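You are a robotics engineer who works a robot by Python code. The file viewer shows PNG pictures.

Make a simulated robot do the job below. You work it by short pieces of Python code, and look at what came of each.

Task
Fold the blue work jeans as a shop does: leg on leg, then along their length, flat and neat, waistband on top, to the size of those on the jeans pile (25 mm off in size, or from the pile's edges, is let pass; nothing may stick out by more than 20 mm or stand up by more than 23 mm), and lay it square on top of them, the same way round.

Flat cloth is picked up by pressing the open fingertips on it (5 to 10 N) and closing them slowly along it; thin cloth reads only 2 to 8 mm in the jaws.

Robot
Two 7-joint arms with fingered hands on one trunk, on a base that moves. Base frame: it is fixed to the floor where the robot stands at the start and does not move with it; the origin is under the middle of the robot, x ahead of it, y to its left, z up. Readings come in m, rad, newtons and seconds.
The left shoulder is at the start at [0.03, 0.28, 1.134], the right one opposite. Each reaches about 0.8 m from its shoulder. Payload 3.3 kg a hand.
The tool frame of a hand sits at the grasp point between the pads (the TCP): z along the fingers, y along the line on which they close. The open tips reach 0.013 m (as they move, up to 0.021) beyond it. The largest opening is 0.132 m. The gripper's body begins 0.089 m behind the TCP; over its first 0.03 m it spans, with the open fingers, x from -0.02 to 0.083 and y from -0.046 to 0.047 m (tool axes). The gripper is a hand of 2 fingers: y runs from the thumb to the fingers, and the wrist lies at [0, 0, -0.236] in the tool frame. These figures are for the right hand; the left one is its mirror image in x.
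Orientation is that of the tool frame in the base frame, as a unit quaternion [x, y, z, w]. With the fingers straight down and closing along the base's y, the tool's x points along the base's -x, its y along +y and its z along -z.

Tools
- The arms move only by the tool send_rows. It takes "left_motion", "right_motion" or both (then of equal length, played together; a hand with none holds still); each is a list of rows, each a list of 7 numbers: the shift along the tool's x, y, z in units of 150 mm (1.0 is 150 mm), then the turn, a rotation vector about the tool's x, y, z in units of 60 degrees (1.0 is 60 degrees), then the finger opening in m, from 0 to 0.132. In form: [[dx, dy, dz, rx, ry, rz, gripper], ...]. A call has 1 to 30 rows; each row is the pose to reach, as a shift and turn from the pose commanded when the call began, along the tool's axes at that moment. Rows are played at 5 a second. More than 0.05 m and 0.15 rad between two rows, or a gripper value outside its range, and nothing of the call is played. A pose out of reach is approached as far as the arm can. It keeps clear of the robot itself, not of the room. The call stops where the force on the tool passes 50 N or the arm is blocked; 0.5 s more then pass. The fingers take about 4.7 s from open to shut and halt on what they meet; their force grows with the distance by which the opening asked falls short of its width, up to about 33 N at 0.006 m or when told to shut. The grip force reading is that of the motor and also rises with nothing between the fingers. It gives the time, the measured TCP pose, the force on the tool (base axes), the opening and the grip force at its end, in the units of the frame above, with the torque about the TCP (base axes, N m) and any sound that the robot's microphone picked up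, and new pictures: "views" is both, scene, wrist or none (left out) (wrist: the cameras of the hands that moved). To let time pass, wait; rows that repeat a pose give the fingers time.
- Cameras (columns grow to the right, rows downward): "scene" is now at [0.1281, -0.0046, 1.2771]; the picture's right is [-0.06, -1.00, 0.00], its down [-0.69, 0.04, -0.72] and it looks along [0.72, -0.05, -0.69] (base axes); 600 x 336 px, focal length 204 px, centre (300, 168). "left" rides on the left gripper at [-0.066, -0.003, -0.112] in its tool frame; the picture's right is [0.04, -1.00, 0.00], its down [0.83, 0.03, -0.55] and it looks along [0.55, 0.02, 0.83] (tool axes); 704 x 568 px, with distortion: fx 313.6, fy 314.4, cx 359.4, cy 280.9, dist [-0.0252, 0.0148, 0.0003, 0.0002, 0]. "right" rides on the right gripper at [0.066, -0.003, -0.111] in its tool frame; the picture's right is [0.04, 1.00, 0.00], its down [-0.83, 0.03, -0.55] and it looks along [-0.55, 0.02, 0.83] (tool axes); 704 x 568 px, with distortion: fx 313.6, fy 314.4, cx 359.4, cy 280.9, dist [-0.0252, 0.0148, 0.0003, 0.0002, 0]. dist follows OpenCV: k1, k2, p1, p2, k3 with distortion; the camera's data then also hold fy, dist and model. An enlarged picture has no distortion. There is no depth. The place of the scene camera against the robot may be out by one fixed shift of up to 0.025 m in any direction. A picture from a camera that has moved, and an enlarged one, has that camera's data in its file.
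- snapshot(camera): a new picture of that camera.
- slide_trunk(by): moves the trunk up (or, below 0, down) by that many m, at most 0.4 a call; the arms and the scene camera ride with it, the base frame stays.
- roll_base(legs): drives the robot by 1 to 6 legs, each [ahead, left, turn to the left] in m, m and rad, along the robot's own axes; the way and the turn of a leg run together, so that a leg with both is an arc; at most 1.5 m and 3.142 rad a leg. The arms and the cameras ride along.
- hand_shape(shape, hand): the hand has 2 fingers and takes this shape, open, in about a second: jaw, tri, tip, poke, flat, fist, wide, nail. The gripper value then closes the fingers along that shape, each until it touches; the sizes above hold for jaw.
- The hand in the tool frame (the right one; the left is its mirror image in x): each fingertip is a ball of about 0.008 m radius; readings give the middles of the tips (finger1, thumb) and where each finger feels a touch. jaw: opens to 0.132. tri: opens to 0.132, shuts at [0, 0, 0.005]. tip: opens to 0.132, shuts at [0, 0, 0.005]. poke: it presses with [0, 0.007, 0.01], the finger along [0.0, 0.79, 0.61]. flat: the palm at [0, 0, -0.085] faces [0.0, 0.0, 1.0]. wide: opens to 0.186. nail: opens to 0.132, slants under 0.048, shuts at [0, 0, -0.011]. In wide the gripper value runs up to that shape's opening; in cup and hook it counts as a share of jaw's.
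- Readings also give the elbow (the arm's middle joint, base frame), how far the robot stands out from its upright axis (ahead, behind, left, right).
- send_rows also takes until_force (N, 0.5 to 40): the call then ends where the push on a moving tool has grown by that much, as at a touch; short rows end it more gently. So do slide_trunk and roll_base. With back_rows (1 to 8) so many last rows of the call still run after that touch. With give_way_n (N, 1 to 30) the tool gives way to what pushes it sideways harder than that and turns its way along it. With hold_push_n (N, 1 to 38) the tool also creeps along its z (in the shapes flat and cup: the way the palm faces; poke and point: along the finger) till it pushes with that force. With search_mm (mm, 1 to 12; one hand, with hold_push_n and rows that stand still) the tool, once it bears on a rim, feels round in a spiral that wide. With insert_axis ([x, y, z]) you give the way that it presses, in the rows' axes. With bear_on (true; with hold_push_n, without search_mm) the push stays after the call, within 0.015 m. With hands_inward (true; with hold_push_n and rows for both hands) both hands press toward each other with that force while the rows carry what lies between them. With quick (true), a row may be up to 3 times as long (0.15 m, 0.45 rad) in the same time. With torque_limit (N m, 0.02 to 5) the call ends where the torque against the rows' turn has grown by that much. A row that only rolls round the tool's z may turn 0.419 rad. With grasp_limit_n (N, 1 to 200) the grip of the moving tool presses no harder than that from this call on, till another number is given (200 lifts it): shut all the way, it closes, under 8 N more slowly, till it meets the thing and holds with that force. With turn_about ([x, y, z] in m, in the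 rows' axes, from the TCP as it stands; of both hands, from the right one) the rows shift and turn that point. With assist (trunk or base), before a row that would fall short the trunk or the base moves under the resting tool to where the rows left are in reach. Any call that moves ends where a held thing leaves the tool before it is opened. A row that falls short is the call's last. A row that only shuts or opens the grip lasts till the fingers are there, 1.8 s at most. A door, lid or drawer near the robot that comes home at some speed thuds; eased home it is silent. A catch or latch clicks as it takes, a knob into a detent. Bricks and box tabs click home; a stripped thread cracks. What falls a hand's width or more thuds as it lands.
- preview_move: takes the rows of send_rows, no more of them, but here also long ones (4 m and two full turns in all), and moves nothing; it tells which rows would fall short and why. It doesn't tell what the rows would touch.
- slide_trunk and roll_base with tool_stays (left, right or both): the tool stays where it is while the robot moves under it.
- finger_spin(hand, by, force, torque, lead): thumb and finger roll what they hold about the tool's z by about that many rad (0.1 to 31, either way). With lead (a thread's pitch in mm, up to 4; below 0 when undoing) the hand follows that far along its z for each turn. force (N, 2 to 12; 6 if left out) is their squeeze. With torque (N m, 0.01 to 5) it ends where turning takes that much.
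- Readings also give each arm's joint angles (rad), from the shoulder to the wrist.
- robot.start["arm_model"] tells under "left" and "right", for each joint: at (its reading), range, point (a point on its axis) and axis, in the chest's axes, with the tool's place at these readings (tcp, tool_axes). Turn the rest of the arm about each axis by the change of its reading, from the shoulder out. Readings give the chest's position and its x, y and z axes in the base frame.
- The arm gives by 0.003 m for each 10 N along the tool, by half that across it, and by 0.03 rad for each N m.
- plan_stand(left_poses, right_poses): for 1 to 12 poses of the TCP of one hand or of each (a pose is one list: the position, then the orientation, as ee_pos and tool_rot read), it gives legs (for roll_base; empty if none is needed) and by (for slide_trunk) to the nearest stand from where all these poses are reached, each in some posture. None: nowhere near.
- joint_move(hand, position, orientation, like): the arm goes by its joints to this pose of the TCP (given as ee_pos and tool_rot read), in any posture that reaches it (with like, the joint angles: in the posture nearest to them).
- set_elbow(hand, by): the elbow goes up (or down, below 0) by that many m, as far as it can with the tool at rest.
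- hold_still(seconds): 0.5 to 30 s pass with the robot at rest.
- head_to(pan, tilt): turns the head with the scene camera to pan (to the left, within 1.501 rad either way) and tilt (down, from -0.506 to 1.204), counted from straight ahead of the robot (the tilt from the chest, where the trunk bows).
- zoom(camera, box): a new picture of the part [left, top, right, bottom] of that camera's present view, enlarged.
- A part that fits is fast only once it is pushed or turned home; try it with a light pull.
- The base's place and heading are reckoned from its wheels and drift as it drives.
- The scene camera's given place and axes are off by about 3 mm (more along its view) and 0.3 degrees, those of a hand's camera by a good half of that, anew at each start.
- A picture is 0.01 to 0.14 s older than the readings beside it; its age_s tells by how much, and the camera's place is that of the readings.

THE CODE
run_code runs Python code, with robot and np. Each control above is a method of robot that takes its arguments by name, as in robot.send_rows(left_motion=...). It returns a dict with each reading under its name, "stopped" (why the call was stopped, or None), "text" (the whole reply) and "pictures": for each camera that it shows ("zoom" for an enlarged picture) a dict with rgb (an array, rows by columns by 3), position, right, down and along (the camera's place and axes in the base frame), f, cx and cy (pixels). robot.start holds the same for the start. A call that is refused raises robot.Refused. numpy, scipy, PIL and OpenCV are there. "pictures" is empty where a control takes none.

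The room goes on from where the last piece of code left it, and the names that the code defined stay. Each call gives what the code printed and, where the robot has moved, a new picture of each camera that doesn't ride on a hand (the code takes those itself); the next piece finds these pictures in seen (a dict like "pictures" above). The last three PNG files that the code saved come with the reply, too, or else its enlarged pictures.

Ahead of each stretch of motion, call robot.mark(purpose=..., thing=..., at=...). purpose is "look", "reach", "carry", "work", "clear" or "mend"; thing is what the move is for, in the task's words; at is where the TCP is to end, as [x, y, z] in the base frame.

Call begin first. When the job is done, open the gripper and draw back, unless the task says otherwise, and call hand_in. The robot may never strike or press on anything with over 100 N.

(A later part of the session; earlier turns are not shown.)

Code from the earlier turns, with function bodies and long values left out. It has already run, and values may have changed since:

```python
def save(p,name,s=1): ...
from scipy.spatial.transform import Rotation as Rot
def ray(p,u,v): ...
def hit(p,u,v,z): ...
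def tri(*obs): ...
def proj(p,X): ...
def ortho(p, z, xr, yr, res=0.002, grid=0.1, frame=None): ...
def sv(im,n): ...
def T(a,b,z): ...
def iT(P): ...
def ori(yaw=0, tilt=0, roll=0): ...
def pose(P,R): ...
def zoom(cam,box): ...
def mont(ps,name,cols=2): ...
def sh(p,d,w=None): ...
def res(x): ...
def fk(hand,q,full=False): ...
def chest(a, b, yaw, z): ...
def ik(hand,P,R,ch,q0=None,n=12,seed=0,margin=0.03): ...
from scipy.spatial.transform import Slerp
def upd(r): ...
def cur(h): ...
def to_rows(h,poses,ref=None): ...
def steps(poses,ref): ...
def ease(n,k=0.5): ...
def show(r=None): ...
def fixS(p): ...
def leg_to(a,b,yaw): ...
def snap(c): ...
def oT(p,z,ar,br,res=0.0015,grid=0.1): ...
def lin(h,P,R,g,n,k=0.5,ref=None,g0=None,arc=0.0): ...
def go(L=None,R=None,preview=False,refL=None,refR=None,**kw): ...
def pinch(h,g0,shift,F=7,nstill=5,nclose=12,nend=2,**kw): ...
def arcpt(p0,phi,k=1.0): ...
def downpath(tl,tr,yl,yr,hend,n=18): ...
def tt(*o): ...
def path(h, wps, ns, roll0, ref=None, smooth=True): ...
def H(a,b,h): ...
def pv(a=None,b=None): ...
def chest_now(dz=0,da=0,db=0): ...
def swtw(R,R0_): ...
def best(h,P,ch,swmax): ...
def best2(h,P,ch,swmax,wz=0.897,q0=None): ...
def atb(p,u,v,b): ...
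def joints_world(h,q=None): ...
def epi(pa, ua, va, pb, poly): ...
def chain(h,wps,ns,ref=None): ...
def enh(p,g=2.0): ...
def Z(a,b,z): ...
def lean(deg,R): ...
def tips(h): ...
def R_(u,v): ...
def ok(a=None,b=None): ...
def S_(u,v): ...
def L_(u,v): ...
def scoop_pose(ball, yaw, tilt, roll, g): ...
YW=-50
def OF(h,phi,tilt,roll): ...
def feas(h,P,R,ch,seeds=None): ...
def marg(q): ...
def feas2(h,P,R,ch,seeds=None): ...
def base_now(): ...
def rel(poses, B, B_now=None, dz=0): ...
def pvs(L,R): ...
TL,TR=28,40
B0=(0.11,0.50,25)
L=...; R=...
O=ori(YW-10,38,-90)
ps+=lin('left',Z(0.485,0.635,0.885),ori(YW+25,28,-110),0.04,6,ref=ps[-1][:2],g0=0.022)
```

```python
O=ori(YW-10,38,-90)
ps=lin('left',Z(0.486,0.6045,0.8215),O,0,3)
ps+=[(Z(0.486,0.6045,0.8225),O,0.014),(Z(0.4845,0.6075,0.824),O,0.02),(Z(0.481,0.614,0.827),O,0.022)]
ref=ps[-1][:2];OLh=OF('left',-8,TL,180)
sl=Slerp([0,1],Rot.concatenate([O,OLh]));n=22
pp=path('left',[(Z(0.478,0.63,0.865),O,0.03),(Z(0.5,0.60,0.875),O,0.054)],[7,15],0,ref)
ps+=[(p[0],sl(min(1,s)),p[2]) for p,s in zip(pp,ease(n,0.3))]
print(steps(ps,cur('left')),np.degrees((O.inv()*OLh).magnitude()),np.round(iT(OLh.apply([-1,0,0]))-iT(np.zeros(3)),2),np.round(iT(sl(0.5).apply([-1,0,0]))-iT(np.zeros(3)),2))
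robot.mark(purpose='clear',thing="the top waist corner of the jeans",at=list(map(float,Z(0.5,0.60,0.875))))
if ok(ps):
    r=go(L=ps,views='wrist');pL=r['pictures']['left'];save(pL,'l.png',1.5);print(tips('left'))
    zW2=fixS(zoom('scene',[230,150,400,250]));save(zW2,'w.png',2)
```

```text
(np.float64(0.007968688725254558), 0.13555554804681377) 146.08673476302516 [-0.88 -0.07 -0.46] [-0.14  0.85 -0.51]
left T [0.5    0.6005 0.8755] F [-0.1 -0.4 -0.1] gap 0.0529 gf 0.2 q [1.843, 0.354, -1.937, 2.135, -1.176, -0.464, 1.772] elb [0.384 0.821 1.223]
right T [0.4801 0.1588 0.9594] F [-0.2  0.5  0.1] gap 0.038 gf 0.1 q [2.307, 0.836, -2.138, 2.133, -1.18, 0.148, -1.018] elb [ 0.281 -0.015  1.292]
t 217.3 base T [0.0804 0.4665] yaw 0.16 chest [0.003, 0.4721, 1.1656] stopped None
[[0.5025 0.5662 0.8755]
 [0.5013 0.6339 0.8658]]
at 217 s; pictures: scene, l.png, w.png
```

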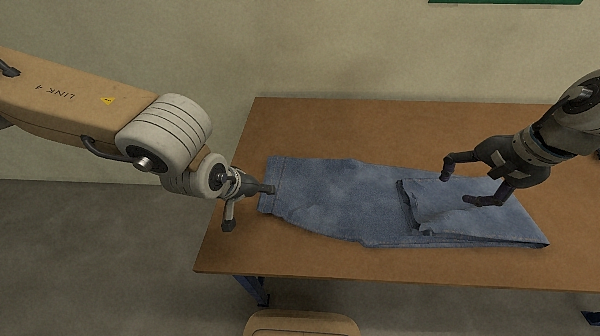

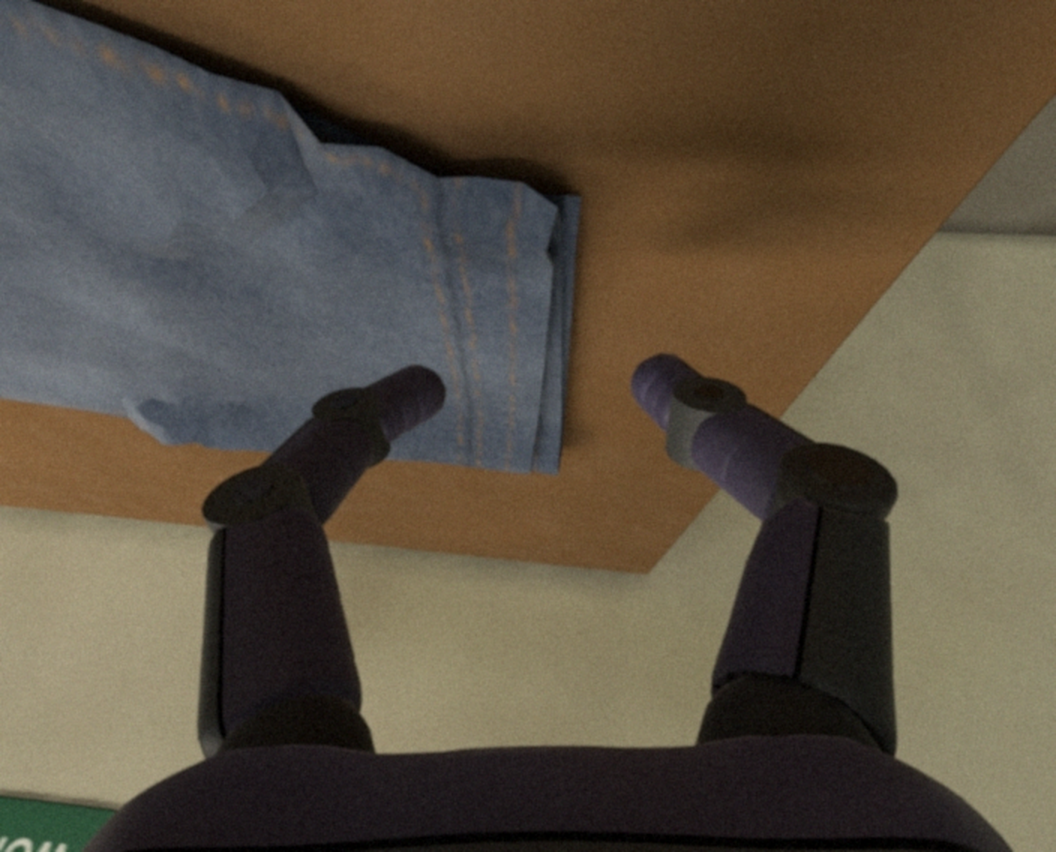

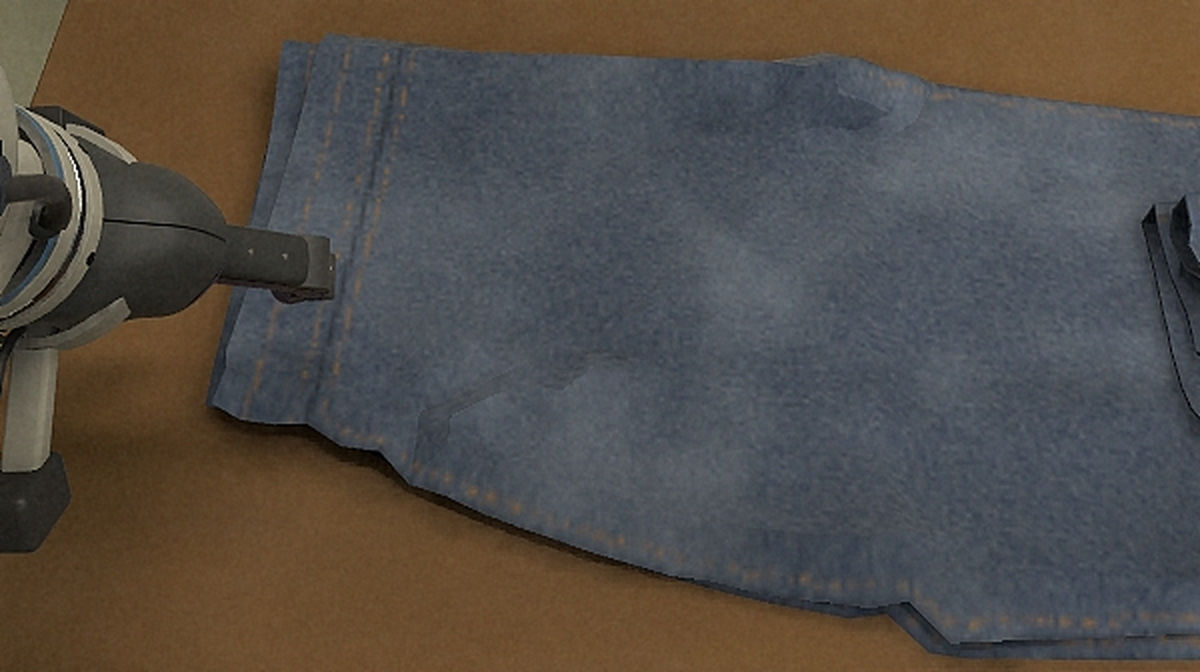

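```python
robot.mark(purpose='reach',thing="the waistband of the jeans",at=list(map(float,Z(0.668,0.59,0.82))))
leg=leg_to(*B0);print(leg)
r=upd(robot.roll_base(legs=[leg],tool_stays='left'));show();print(r['text'][:300])
pS=fixS(r['pictures']['scene']);save(pS,'s.png',2)
pL=snap('left');save(pL,'l.png',1.5);pR=snap('right');save(pR,'r.png',1.5)
```

```text
[0.03649881426977394, 0.026429502066614673, 0.4335732014659643]
left T [0.5001 0.6029 0.875 ] F [-0.1  0.2 -0.8] gap 0.0529 gf 0.0 q [1.791, -0.145, -1.848, 1.676, -1.035, -0.309, 1.407] elb [0.299 0.82  1.21 ]
right T [0.602  0.3904 0.9595] F [-0.3  0.5  0. ] gap 0.038 gf 0.1 q [2.309, 0.834, -2.136, 2.133, -1.182, 0.15, -1.014] elb [0.496 0.148 1.292]
t 221.3 base T [0.1104 0.4971] yaw 25.31 chest [0.0251, 0.5145, 1.1651] stopped None
t: 221.3
left_ee_pos: [0.3771, 0.6866, 0.875]
left_tool_rot: [0.962, 0.114, 0.245, 0.041]
left_force: [-0.1, 0.2, -0.8]
left_wrist_torque: [-0.04, -0.07, 0.0]
left_finger_gap: 0.0529
left_finger_force: 0.0
left_shape: jaw
left_fingertips: [[0.0, 0.034, 0.0052], [-0.0012, -0.0344, 0.0052]]
left_joint
at 221 s; pictures: scene, s.png, l.png, r.png
```

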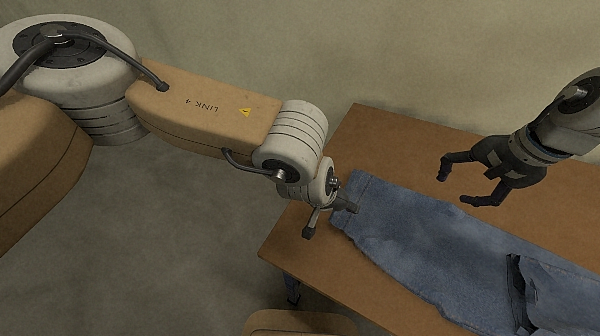

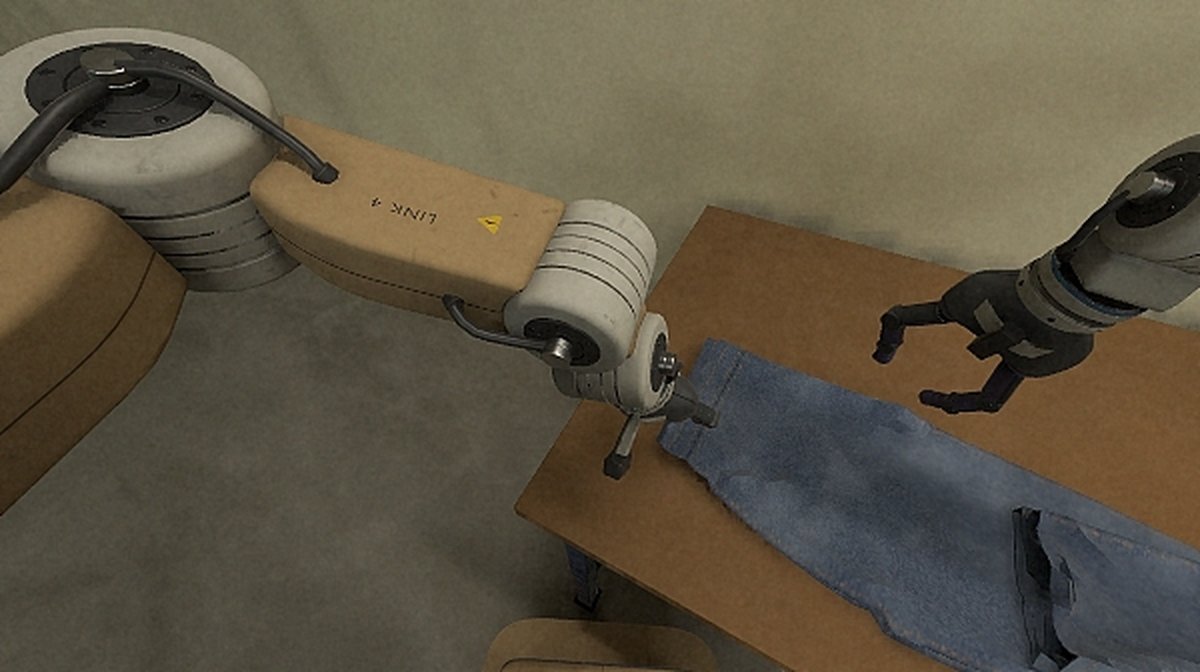

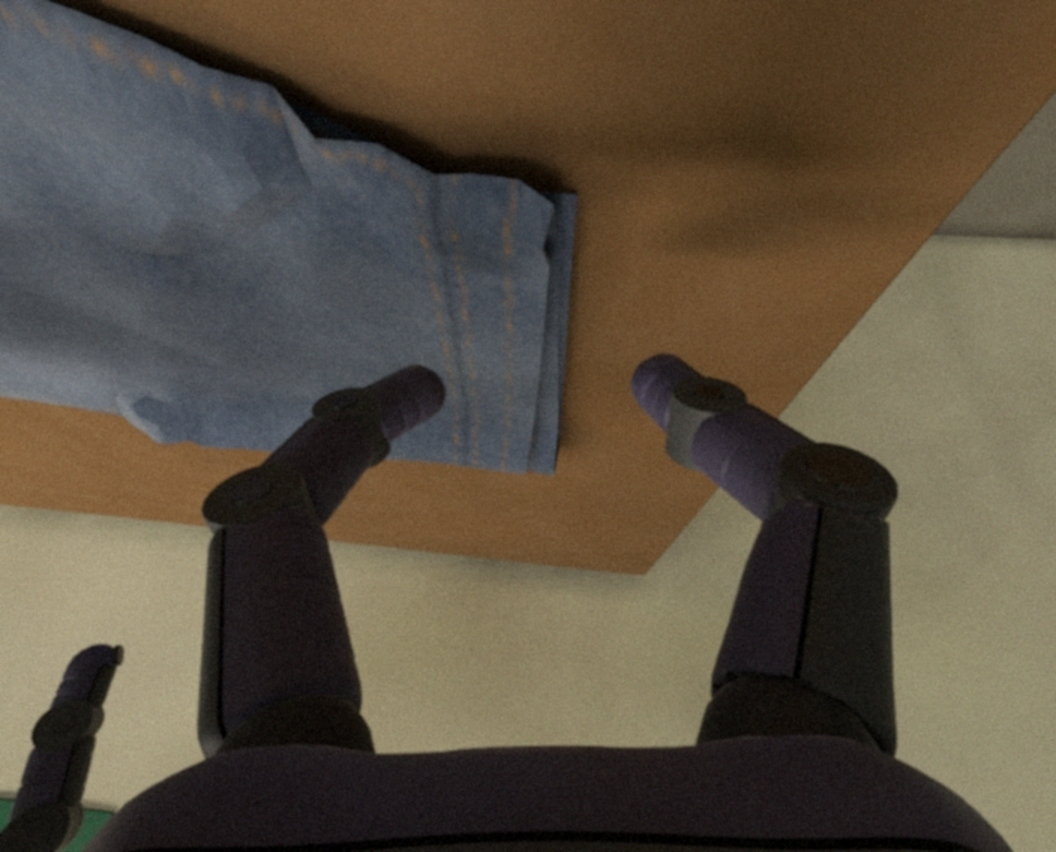

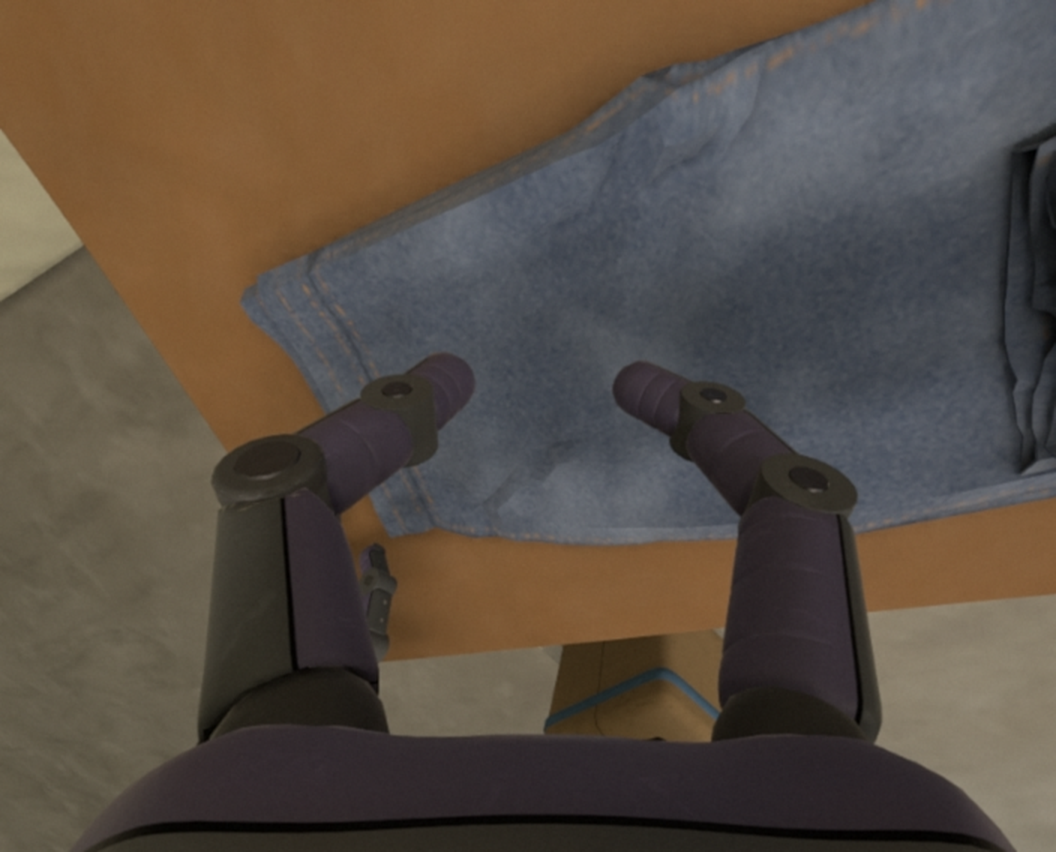

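```python
zW=fixS(zoom('scene',[310,160,400,240]));save(zW,'w.png',2)
def Lp(u,v):return (pL,u/1.5,v/1.5)
def Rp(u,v):return (pR,u/1.5,v/1.5)
print(iT(hit(*Lp(577,195),0.808)).round(4),iT(hit(*Lp(555,473),0.815)).round(4),iT(hit(*Lp(527,472),0.822)).round(4))
tt(Lp(555,473),Rp(240,300));tt(Lp(577,195),Rp(390,537))
ORh=OF('right',-8,TR,180)
ps=path('right',[(Z(0.655,0.53,0.915),OF('right',-4,35,190),0.05),(Z(0.668,0.588,0.868),ORh,0.058)],[8,7],0)
print(steps(ps,cur('right')))
if ok(None,ps):
    r=go(R=ps,views='wrist');pR=r['pictures']['right'];save(pR,'r.png',1.5);print(tips('right'))
    pL=snap('left');save(pL,'l.png',1.5)
```

```text
[0.4866 0.6075 0.808 ] [0.7025 0.6024 0.815 ] [0.6884 0.5839 0.822 ]
[0.6769 0.6032 0.8251] [0.0002 0.0002]
[0.4806 0.6067 0.8145] [0.0015 0.0015]
(np.float64(0.022889316562440542), 0.08912310955922709)
left T [0.4998 0.6038 0.8752] F [ 0.  -0.2 -0.8] gap 0.0529 gf 0.1 q [1.789, -0.147, -1.85, 1.674, -1.035, -0.312, 1.408] elb [0.299 0.819 1.211]
right T [0.6673 0.5893 0.8689] F [ 0.1 -0.1  0.2] gap 0.0568 gf 0.1 q [1.826, -0.227, -2.269, 1.246, -1.274, -0.192, -1.257] elb [0.468 0.451 1.21 ]
t 224.7 base T [0.1104 0.497 ] yaw 25.31 chest [0.0244, 0.5161, 1.1661] stopped None
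[[0.6712 0.5527 0.869 ]
 [0.6704 0.6252 0.8602]]
at 225 s; pictures: scene, w.png, r.png, l.png
```

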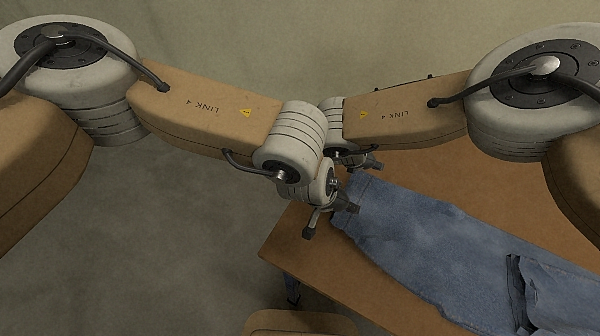

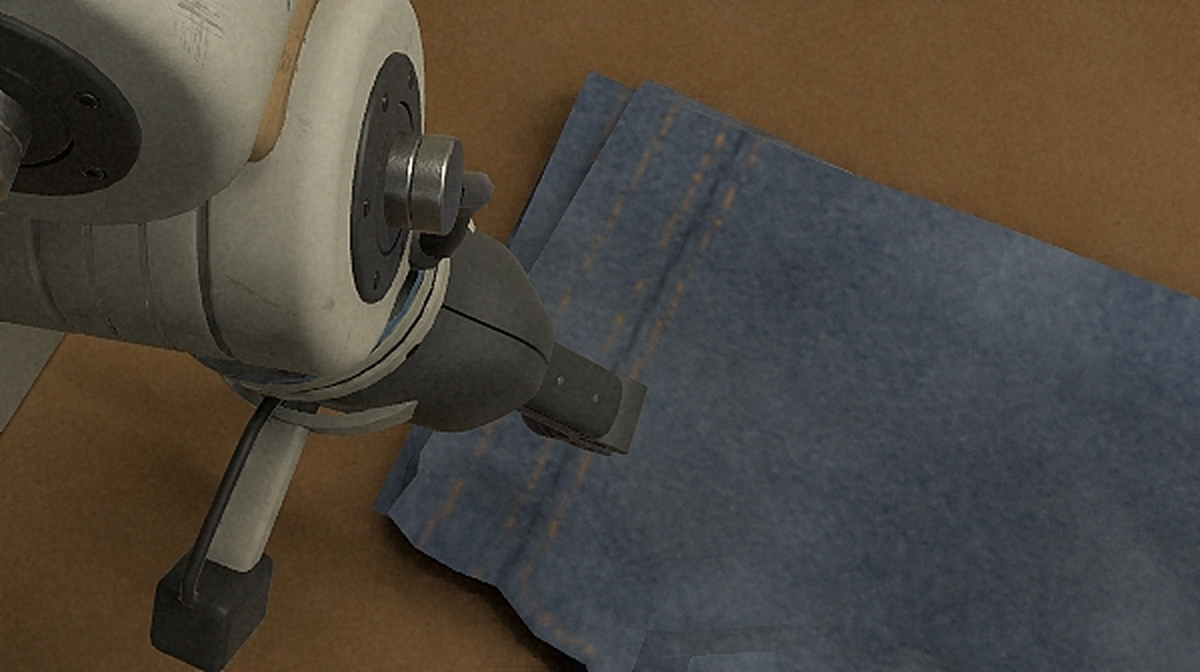

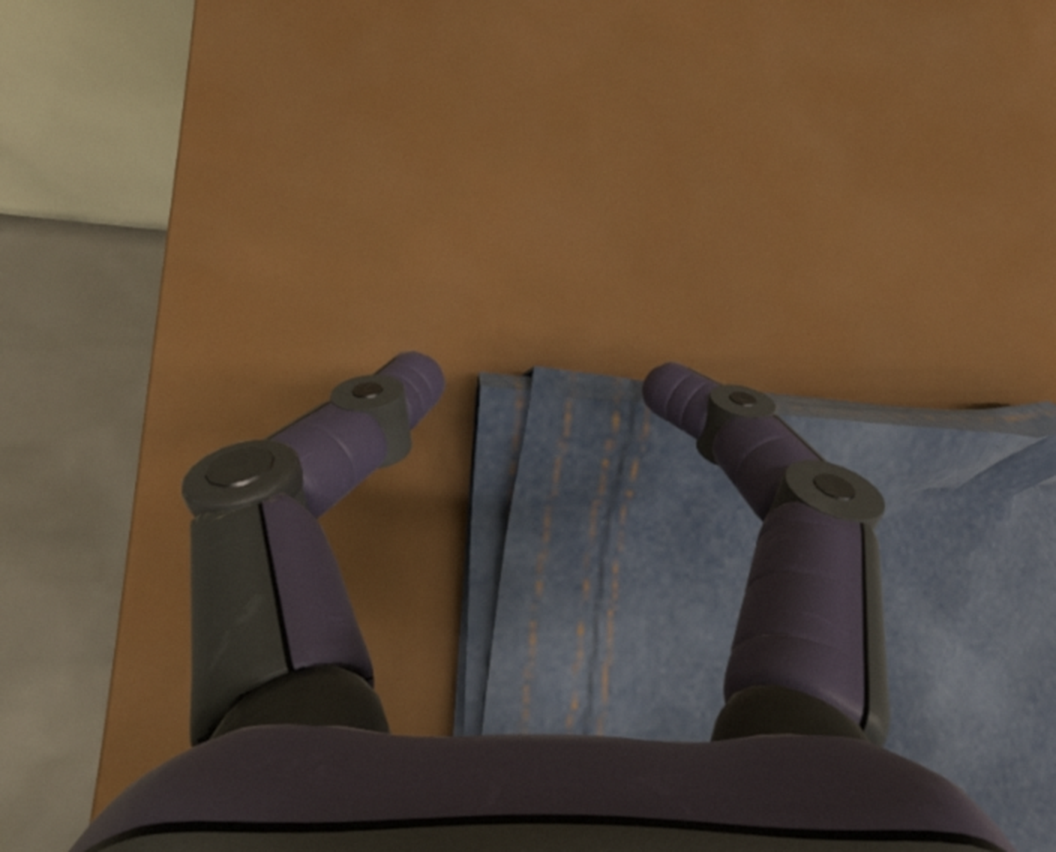

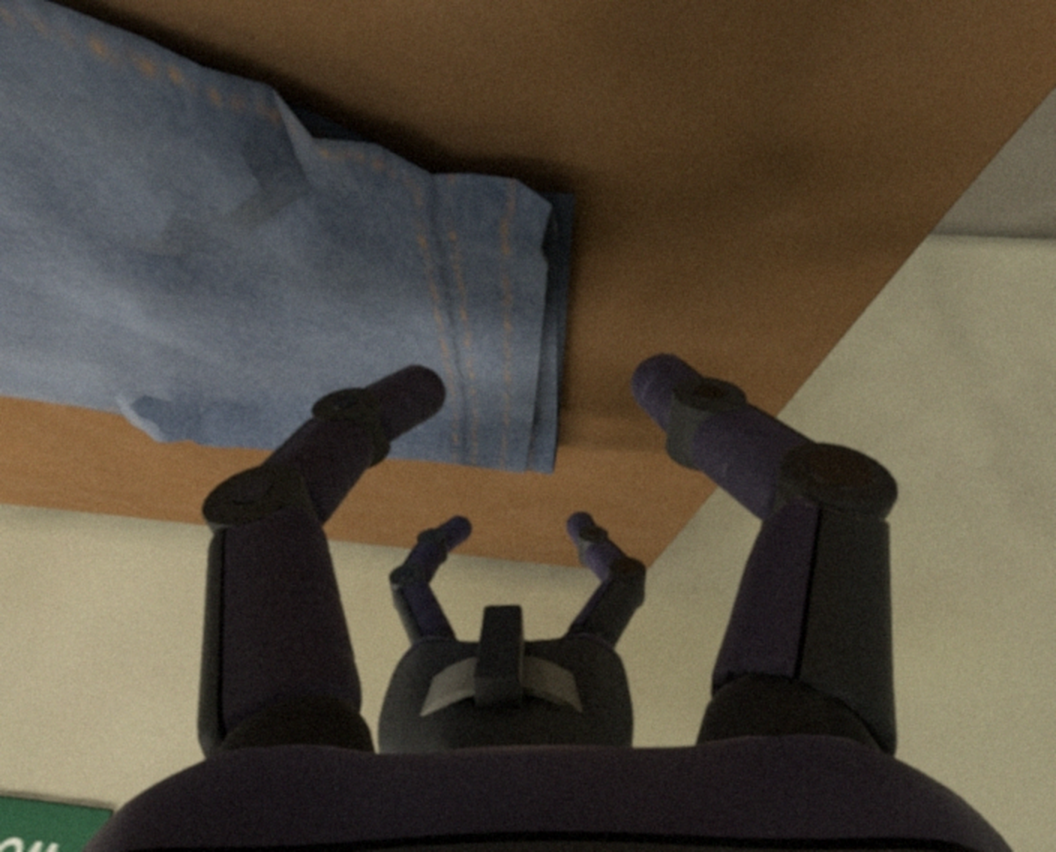

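```python
def S_(u,v):return (zW,u/2,v/2)
print('inner far');tt(Rp(480,375),S_(592,73));tt(Rp(480,375),Lp(553,471))
print('outer far');tt(Rp(535,367),S_(647,81));tt(Rp(535,367),Lp(527,470))
print('near bottom');tt(Lp(574,195),S_(374,510))
print('near top');tt(Lp(551,203),S_(392,518));tt(Lp(516,180),S_(414,549))
sv(oT(pR,0.818,(0.6,0.72),(0.5,0.66),0.0002,0.02),'o.png')
sv(oT(pL,0.813,(0.44,0.56),(0.5,0.66),0.0002,0.02),'o2.png')
```

```text
inner far
[0.6823 0.6102 0.8151] [0.0051 0.0051]
[0.6818 0.6039 0.8222] [0.0014 0.0014]
outer far
[0.6848 0.5901 0.8201] [0.0057 0.0057]
[0.6864 0.5848 0.8215] [0.0001 0.0001]
near bottom
[0.4555 0.611  0.853 ] [0.002 0.002]
near top
[0.4544 0.6059 0.8566] [0.0011 0.0011]
[0.4506 0.5978 0.854 ] [0.0002 0.0002]
at 225 s; pictures: o.png, o2.png
```

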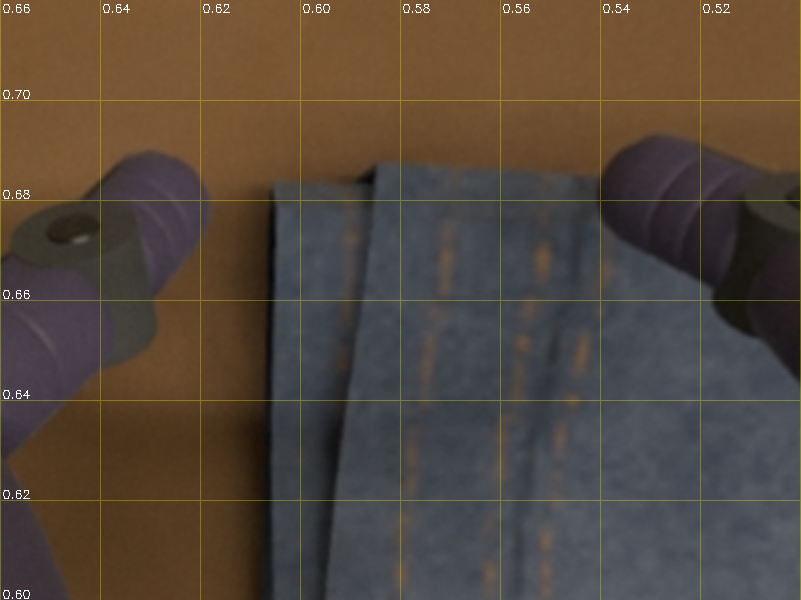

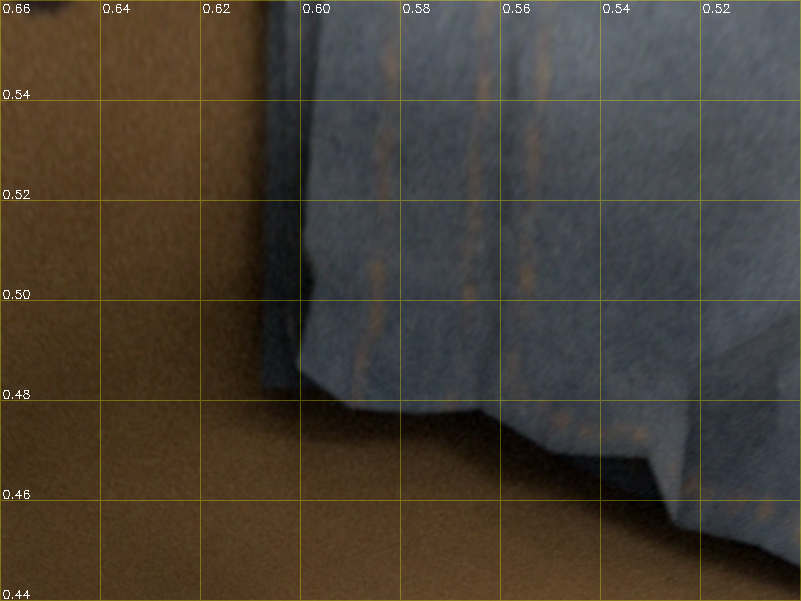

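```python
def ball_pose(ball,R,g):
    s=g/2+0.0075
    c=[R.apply([0,s,0.005]),R.apply([0,-s,0.005])];c=c[0] if c[0][2]<c[1][2] else c[1]
    return (Z(*ball)-c,R,g)
def scoop_rows(h,a,tilt,keys,n,zl=0.8095):
    keys=np.array(keys,float);t=np.linspace(0,1,len(keys));out=[]
    for s in np.arange(0,n+1)/n:
        b,g,phi=[np.interp(s,t,keys[:,i]) for i in range(3)]
        out.append(ball_pose((a,b,zl),OF(h,phi,tilt,180),g))
    return out
kL=[(0.622,0.054,-9.5),(0.608,0.041,-11.5),(0.596,0.028,-15),(0.586,0.015,-19),(0.581,0.003,-22)]
kR=[(0.620,0.058,-10),(0.604,0.044,-12),(0.590,0.030,-15),(0.579,0.016,-18),(0.573,0.003,-20)]
sL=scoop_rows('left',0.502,TL,kL,12);sR=scoop_rows('right',0.668,TR,kR,12)
L=lin('left',sL[0][0],sL[0][1],sL[0][2],6)+sL[1:]+[(sL[-1][0],sL[-1][1],0)]*3
R=lin('right',sR[0][0],sR[0][1],sR[0][2],6)+sR[1:]+[(sR[-1][0],sR[-1][1],0)]*3
print(steps(L,cur('left')),steps(R,cur('right')))
if ok(L,R):
    r=go(L=L,R=R,views='wrist');pL=r['pictures']['left'];pR=r['pictures']['right'];save(pL,'l.png',1.5);save(pR,'r.png',1.5);print(tips('left'),tips('right'))
```

```text
(np.float64(0.012012421581025346), 0.02327105669325788) (np.float64(0.01032498757732608), 0.017453292519943372)
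left T [0.4997 0.5751 0.8175] F [0.6 1.  2.7] gap 0.0092 gf 32.9 q [1.557, -0.026, -1.922, 1.644, -0.688, -0.401, 1.187] elb [0.293 0.855 1.143]
right T [0.6647 0.5664 0.8167] F [0.2 1.1 5. ] gap 0.0099 gf 32.8 q [1.529, -0.302, -2.145, 0.834, -1.456, -0.386, -1.58] elb [0.452 0.468 1.13 ]
t 229.9 base T [0.1104 0.497 ] yaw 25.31 chest [0.0238, 0.5166, 1.1662] stopped None
[[0.5008 0.5684 0.8187]
 [0.5007 0.5825 0.8113]] [[0.6669 0.5598 0.8166]
 [0.6672 0.5752 0.8113]]
at 230 s; pictures: scene, l.png, r.png
```

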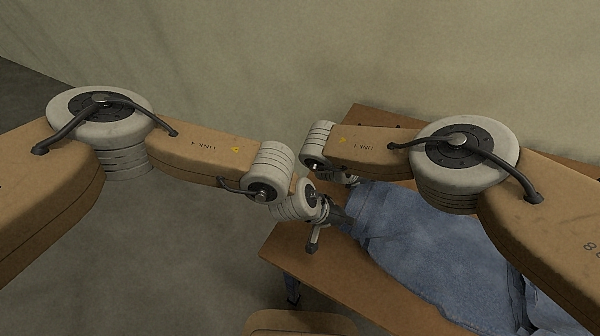

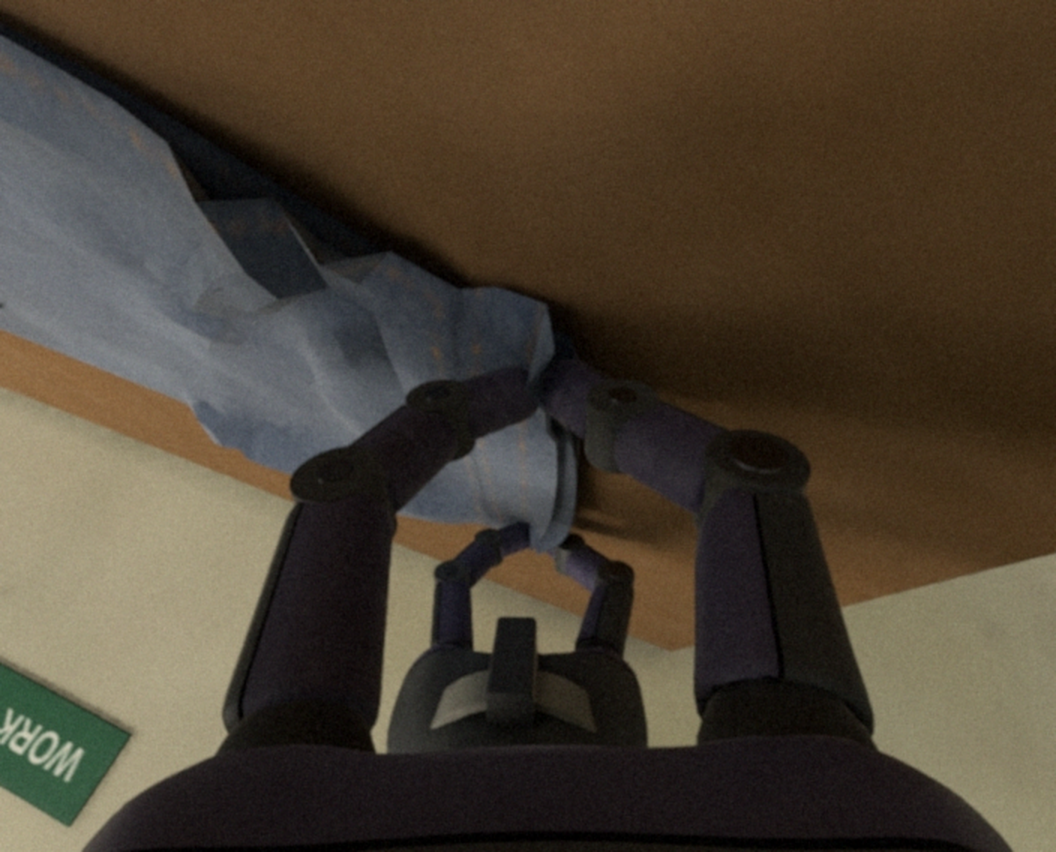

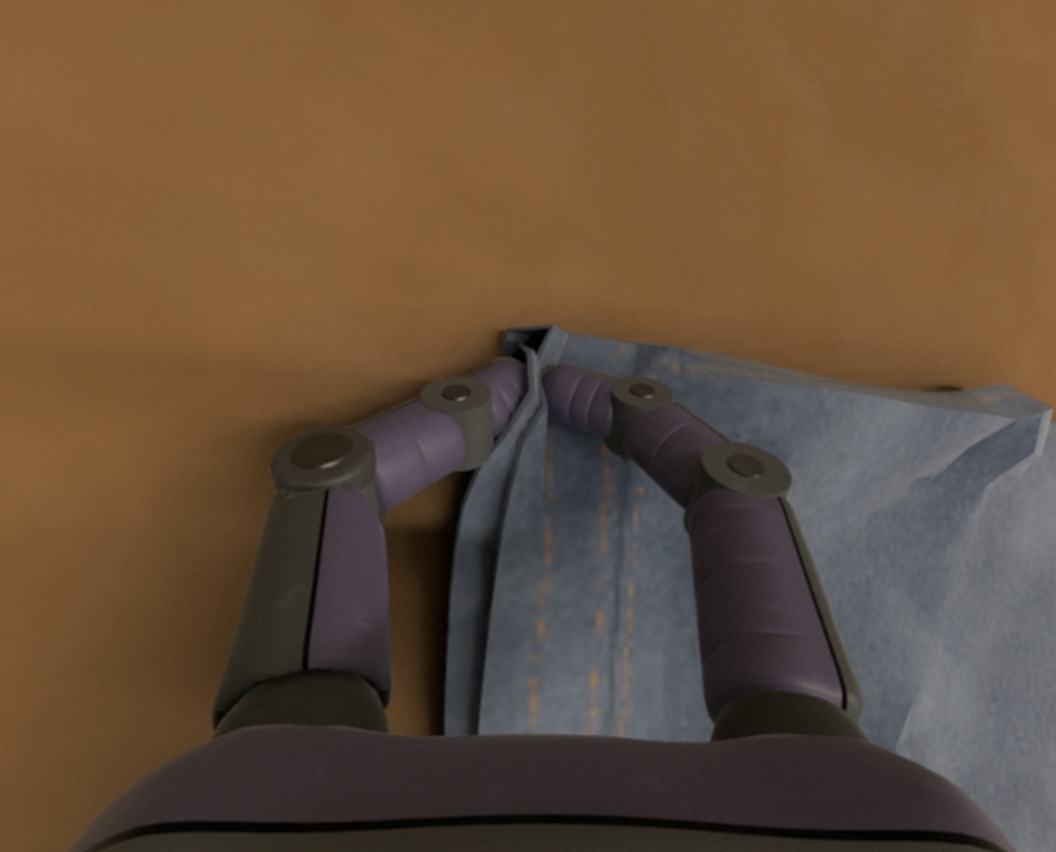

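```python
robot.mark(purpose='work',thing="the waistband of the jeans (folding it over onto the legs)",at=list(map(float,Z(0.5,-0.09,0.86))))
L=lin('left',Z(0.498,0.578,0.868),OF('left',-21,TL,180),0,6)
R=lin('right',Z(0.666,0.570,0.868),OF('right',-10,TR,180),0,6)
if ok(L,R):
    r=go(L=L,R=R,views='wrist');pL=r['pictures']['left'];pR=r['pictures']['right'];save(pL,'l.png',1.5);save(pR,'r.png',1.5);print(tips('left'),tips('right'))
    zL=zoom('left',[260,150,460,390]);save(zL,'zl.png',1.5)
```

```text
left T [0.4985 0.5769 0.8671] F [ 1.3  0.2 -0.5] gap 0.0076 gf 14.9 q [1.696, -0.026, -1.848, 1.728, -0.813, -0.344, 1.333] elb [0.293 0.854 1.183]
right T [0.6663 0.569  0.867 ] F [-2.  -1.  -0.6] gap 0.0085 gf 23.3 q [1.759, -0.136, -2.108, 1.264, -1.421, -0.319, -1.321] elb [0.485 0.434 1.194]
t 231.7 base T [0.1104 0.497 ] yaw 25.31 chest [0.0247, 0.5163, 1.1643] stopped None
[[0.5001 0.5704 0.867 ]
 [0.5007 0.5849 0.8605]] [[0.6685 0.5624 0.8658]
 [0.6685 0.5794 0.8627]]
at 232 s; pictures: scene, l.png, r.png, zl.png
```

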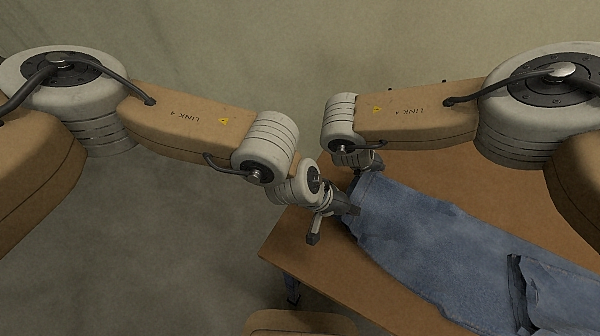

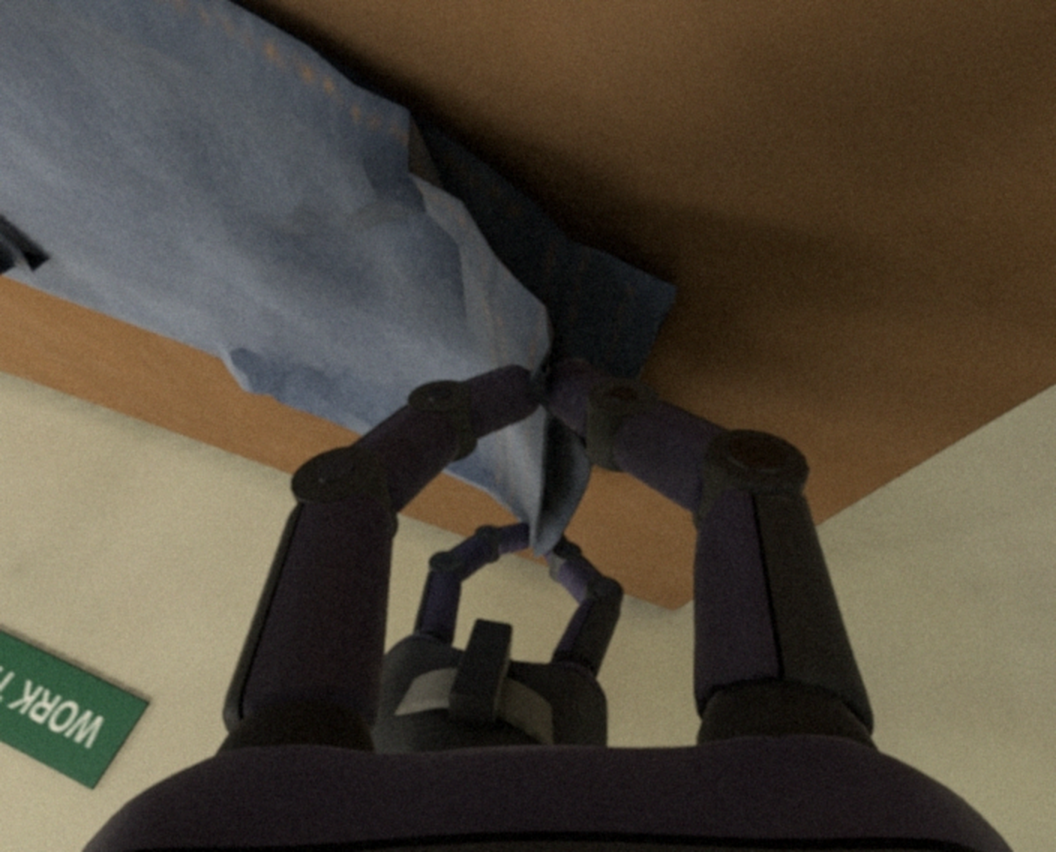

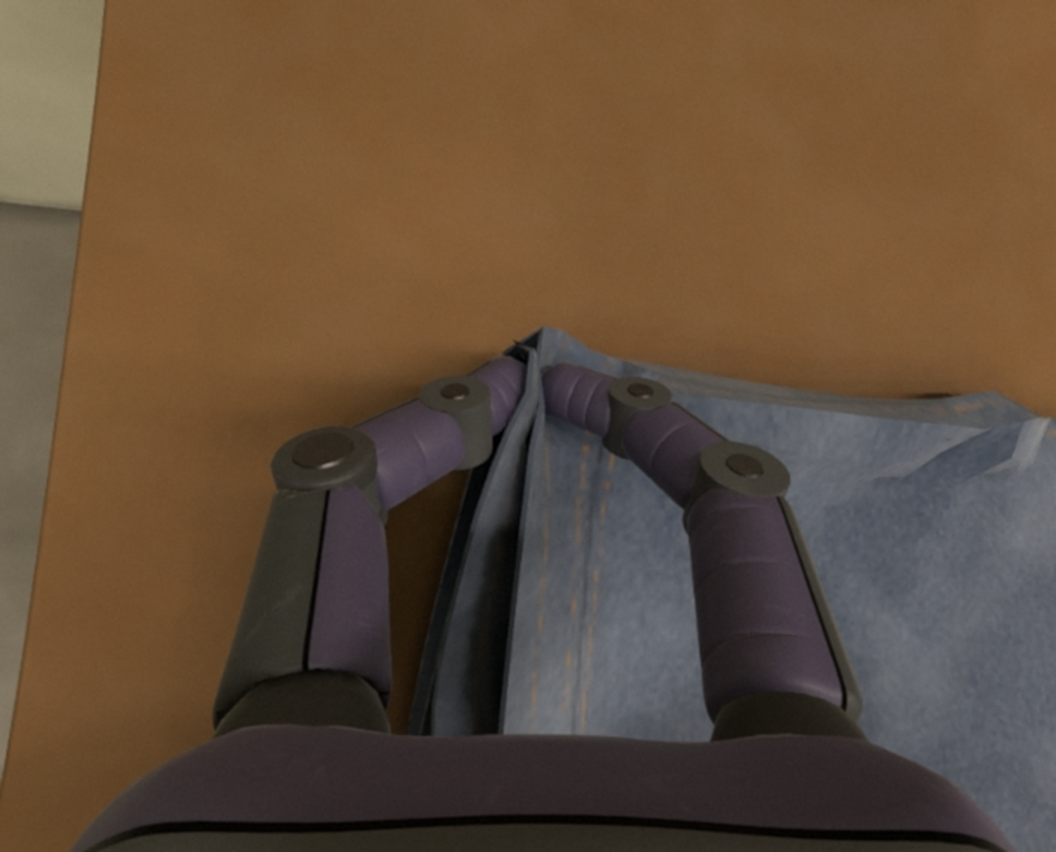

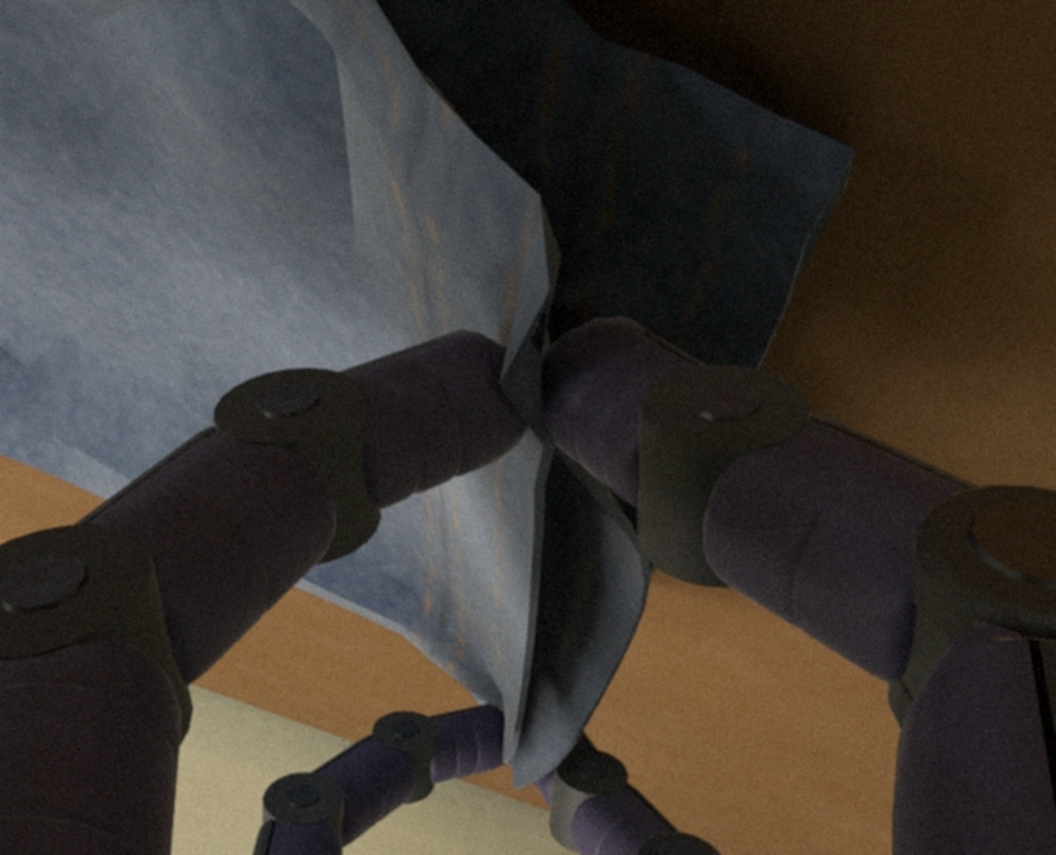

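```python
zR=zoom('right',[230,200,450,500]);save(zR,'zr.png',1.5)
zW=fixS(zoom('scene',[320,160,400,260]));save(zW,'w.png',2)
print(iT(hit(*Lp(675,290),0.808)).round(4),iT(hit(*Lp(640,375),0.81)).round(4),iT(hit(*Lp(572,238),0.808)).round(4))
for u,v in [(640,375),(590,470),(580,505),(565,535)]:
    print(u,v,epi(pL,u/1.5,v/1.5,pR,np.array([(505,450),(478,490),(455,570),(440,650),(430,735)])/1.5))
for u,v in [(430,735),(440,650),(455,570)]:
    print([iT(hit(*Rp(u,v),z)).round(3).tolist() for z in (0.82,0.835,0.85)])
```

```text
[0.5078 0.6042 0.808 ] [0.5577 0.6006 0.81  ] [0.4959 0.5674 0.808 ]
640 375 (array([0.553, 0.598, 0.813]), np.float64(0.0027052572761571644))
590 470 (array([0.614, 0.59 , 0.835]), np.float64(3.8094162195067833e-05))
580 505 (array([0.618, 0.59 , 0.853]), np.float64(6.049423213136412e-06))
565 535 (array([0.637, 0.587, 0.866]), np.float64(1.691880307459111e-05))
[[0.557, 0.595, 0.82], [0.564, 0.595, 0.835], [0.572, 0.595, 0.85]]
[[0.584, 0.593, 0.82], [0.589, 0.593, 0.835], [0.595, 0.593, 0.85]]
[[0.611, 0.589, 0.82], [0.614, 0.59, 0.835], [0.617, 0.59, 0.85]]
at 232 s; pictures: zr.png, w.png
```

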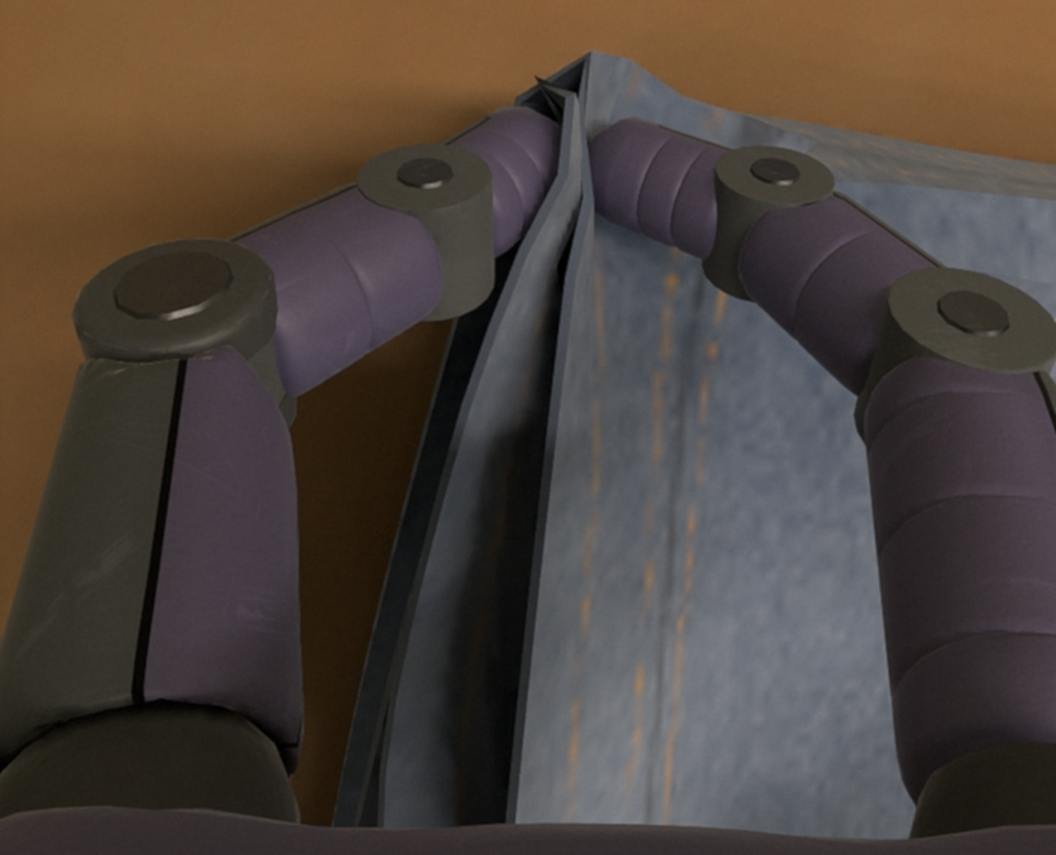

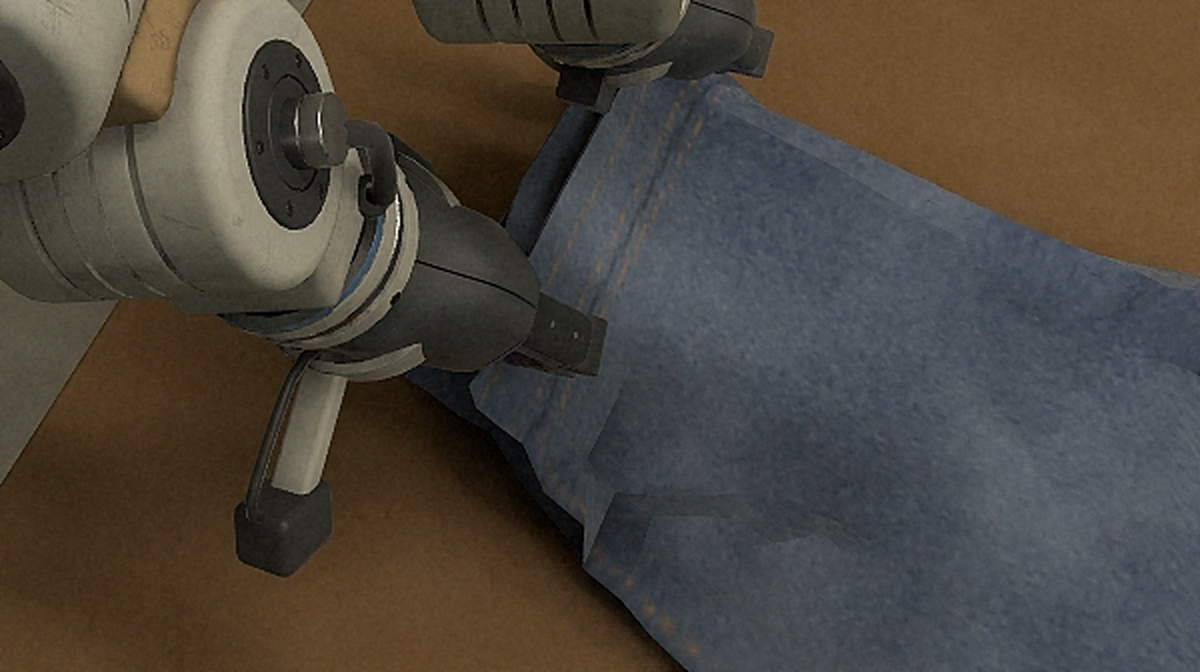

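```python
robot.mark(purpose='mend',thing="the waistband's near corner (lower half not caught)",at=list(map(float,Z(0.535,0.57,0.82))))
TL2=30
L=lin('left',Z(0.538,0.588,0.8255),OF('left',-25,TL2,180),0,7)
for ball,phi,g in [((0.540,0.600,0.818),-26,0.016),((0.540,0.608,0.819),-27,0.024),((0.543,0.618,0.821),-29,0.032),((0.552,0.626,0.822),-30,0.040),((0.565,0.630,0.821),-32,0.048),((0.580,0.630,0.818),-33,0.056),((0.592,0.628,0.814),-34,0.064),((0.600,0.624,0.8115),-35,0.070),((0.603,0.620,0.8105),-35,0.074),((0.603,0.620,0.8105),-35,0.074)]:
    L.append(ball_pose(ball,OF('left',phi,TL2,180),g))
R=lin('right',Z(0.666,0.572,0.898),OF('right',8,TR,180),0,7);R+=[R[-1]]*(len(L)-7)
print(steps(L,cur('left')),steps(R,cur('right')))
if ok(L,R):
    r=go(L=L,R=R,views='wrist');pL=r['pictures']['left'];pR=r['pictures']['right'];save(pL,'l.png',1.5);save(pR,'r.png',1.5);print(tips('left'),tips('right'))
    zW=fixS(zoom('scene',[310,160,400,260]));save(zW,'w.png',2)
```

```text
(np.float64(0.01530137359627007), 0.034906585039886674) (np.float64(0.005690654952143591), 0.0577405117854049)
left T [0.6004 0.5854 0.8405] F [-0.3  0.4  2.5] gap 0.0729 gf 0.0 q [1.484, -0.031, -1.869, 1.183, -0.468, -0.012, 0.949] elb [0.291 0.851 1.123]
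right T [0.6659 0.571  0.8977] F [-0.4 -1.6 -0.9] gap 0.0078 gf 32.2 q [1.909, 0.087, -2.122, 1.674, -1.222, -0.44, -1.065] elb [0.511 0.374 1.239]
t 235.5 base T [0.1104 0.497 ] yaw 25.31 chest [0.0247, 0.5158, 1.1658] stopped None
[[0.6026 0.5474 0.8626]
 [0.6039 0.6199 0.8113]] [[0.6681 0.5652 0.8946]
 [0.6674 0.5817 0.897 ]]
at 236 s; pictures: scene, l.png, r.png, w.png
```

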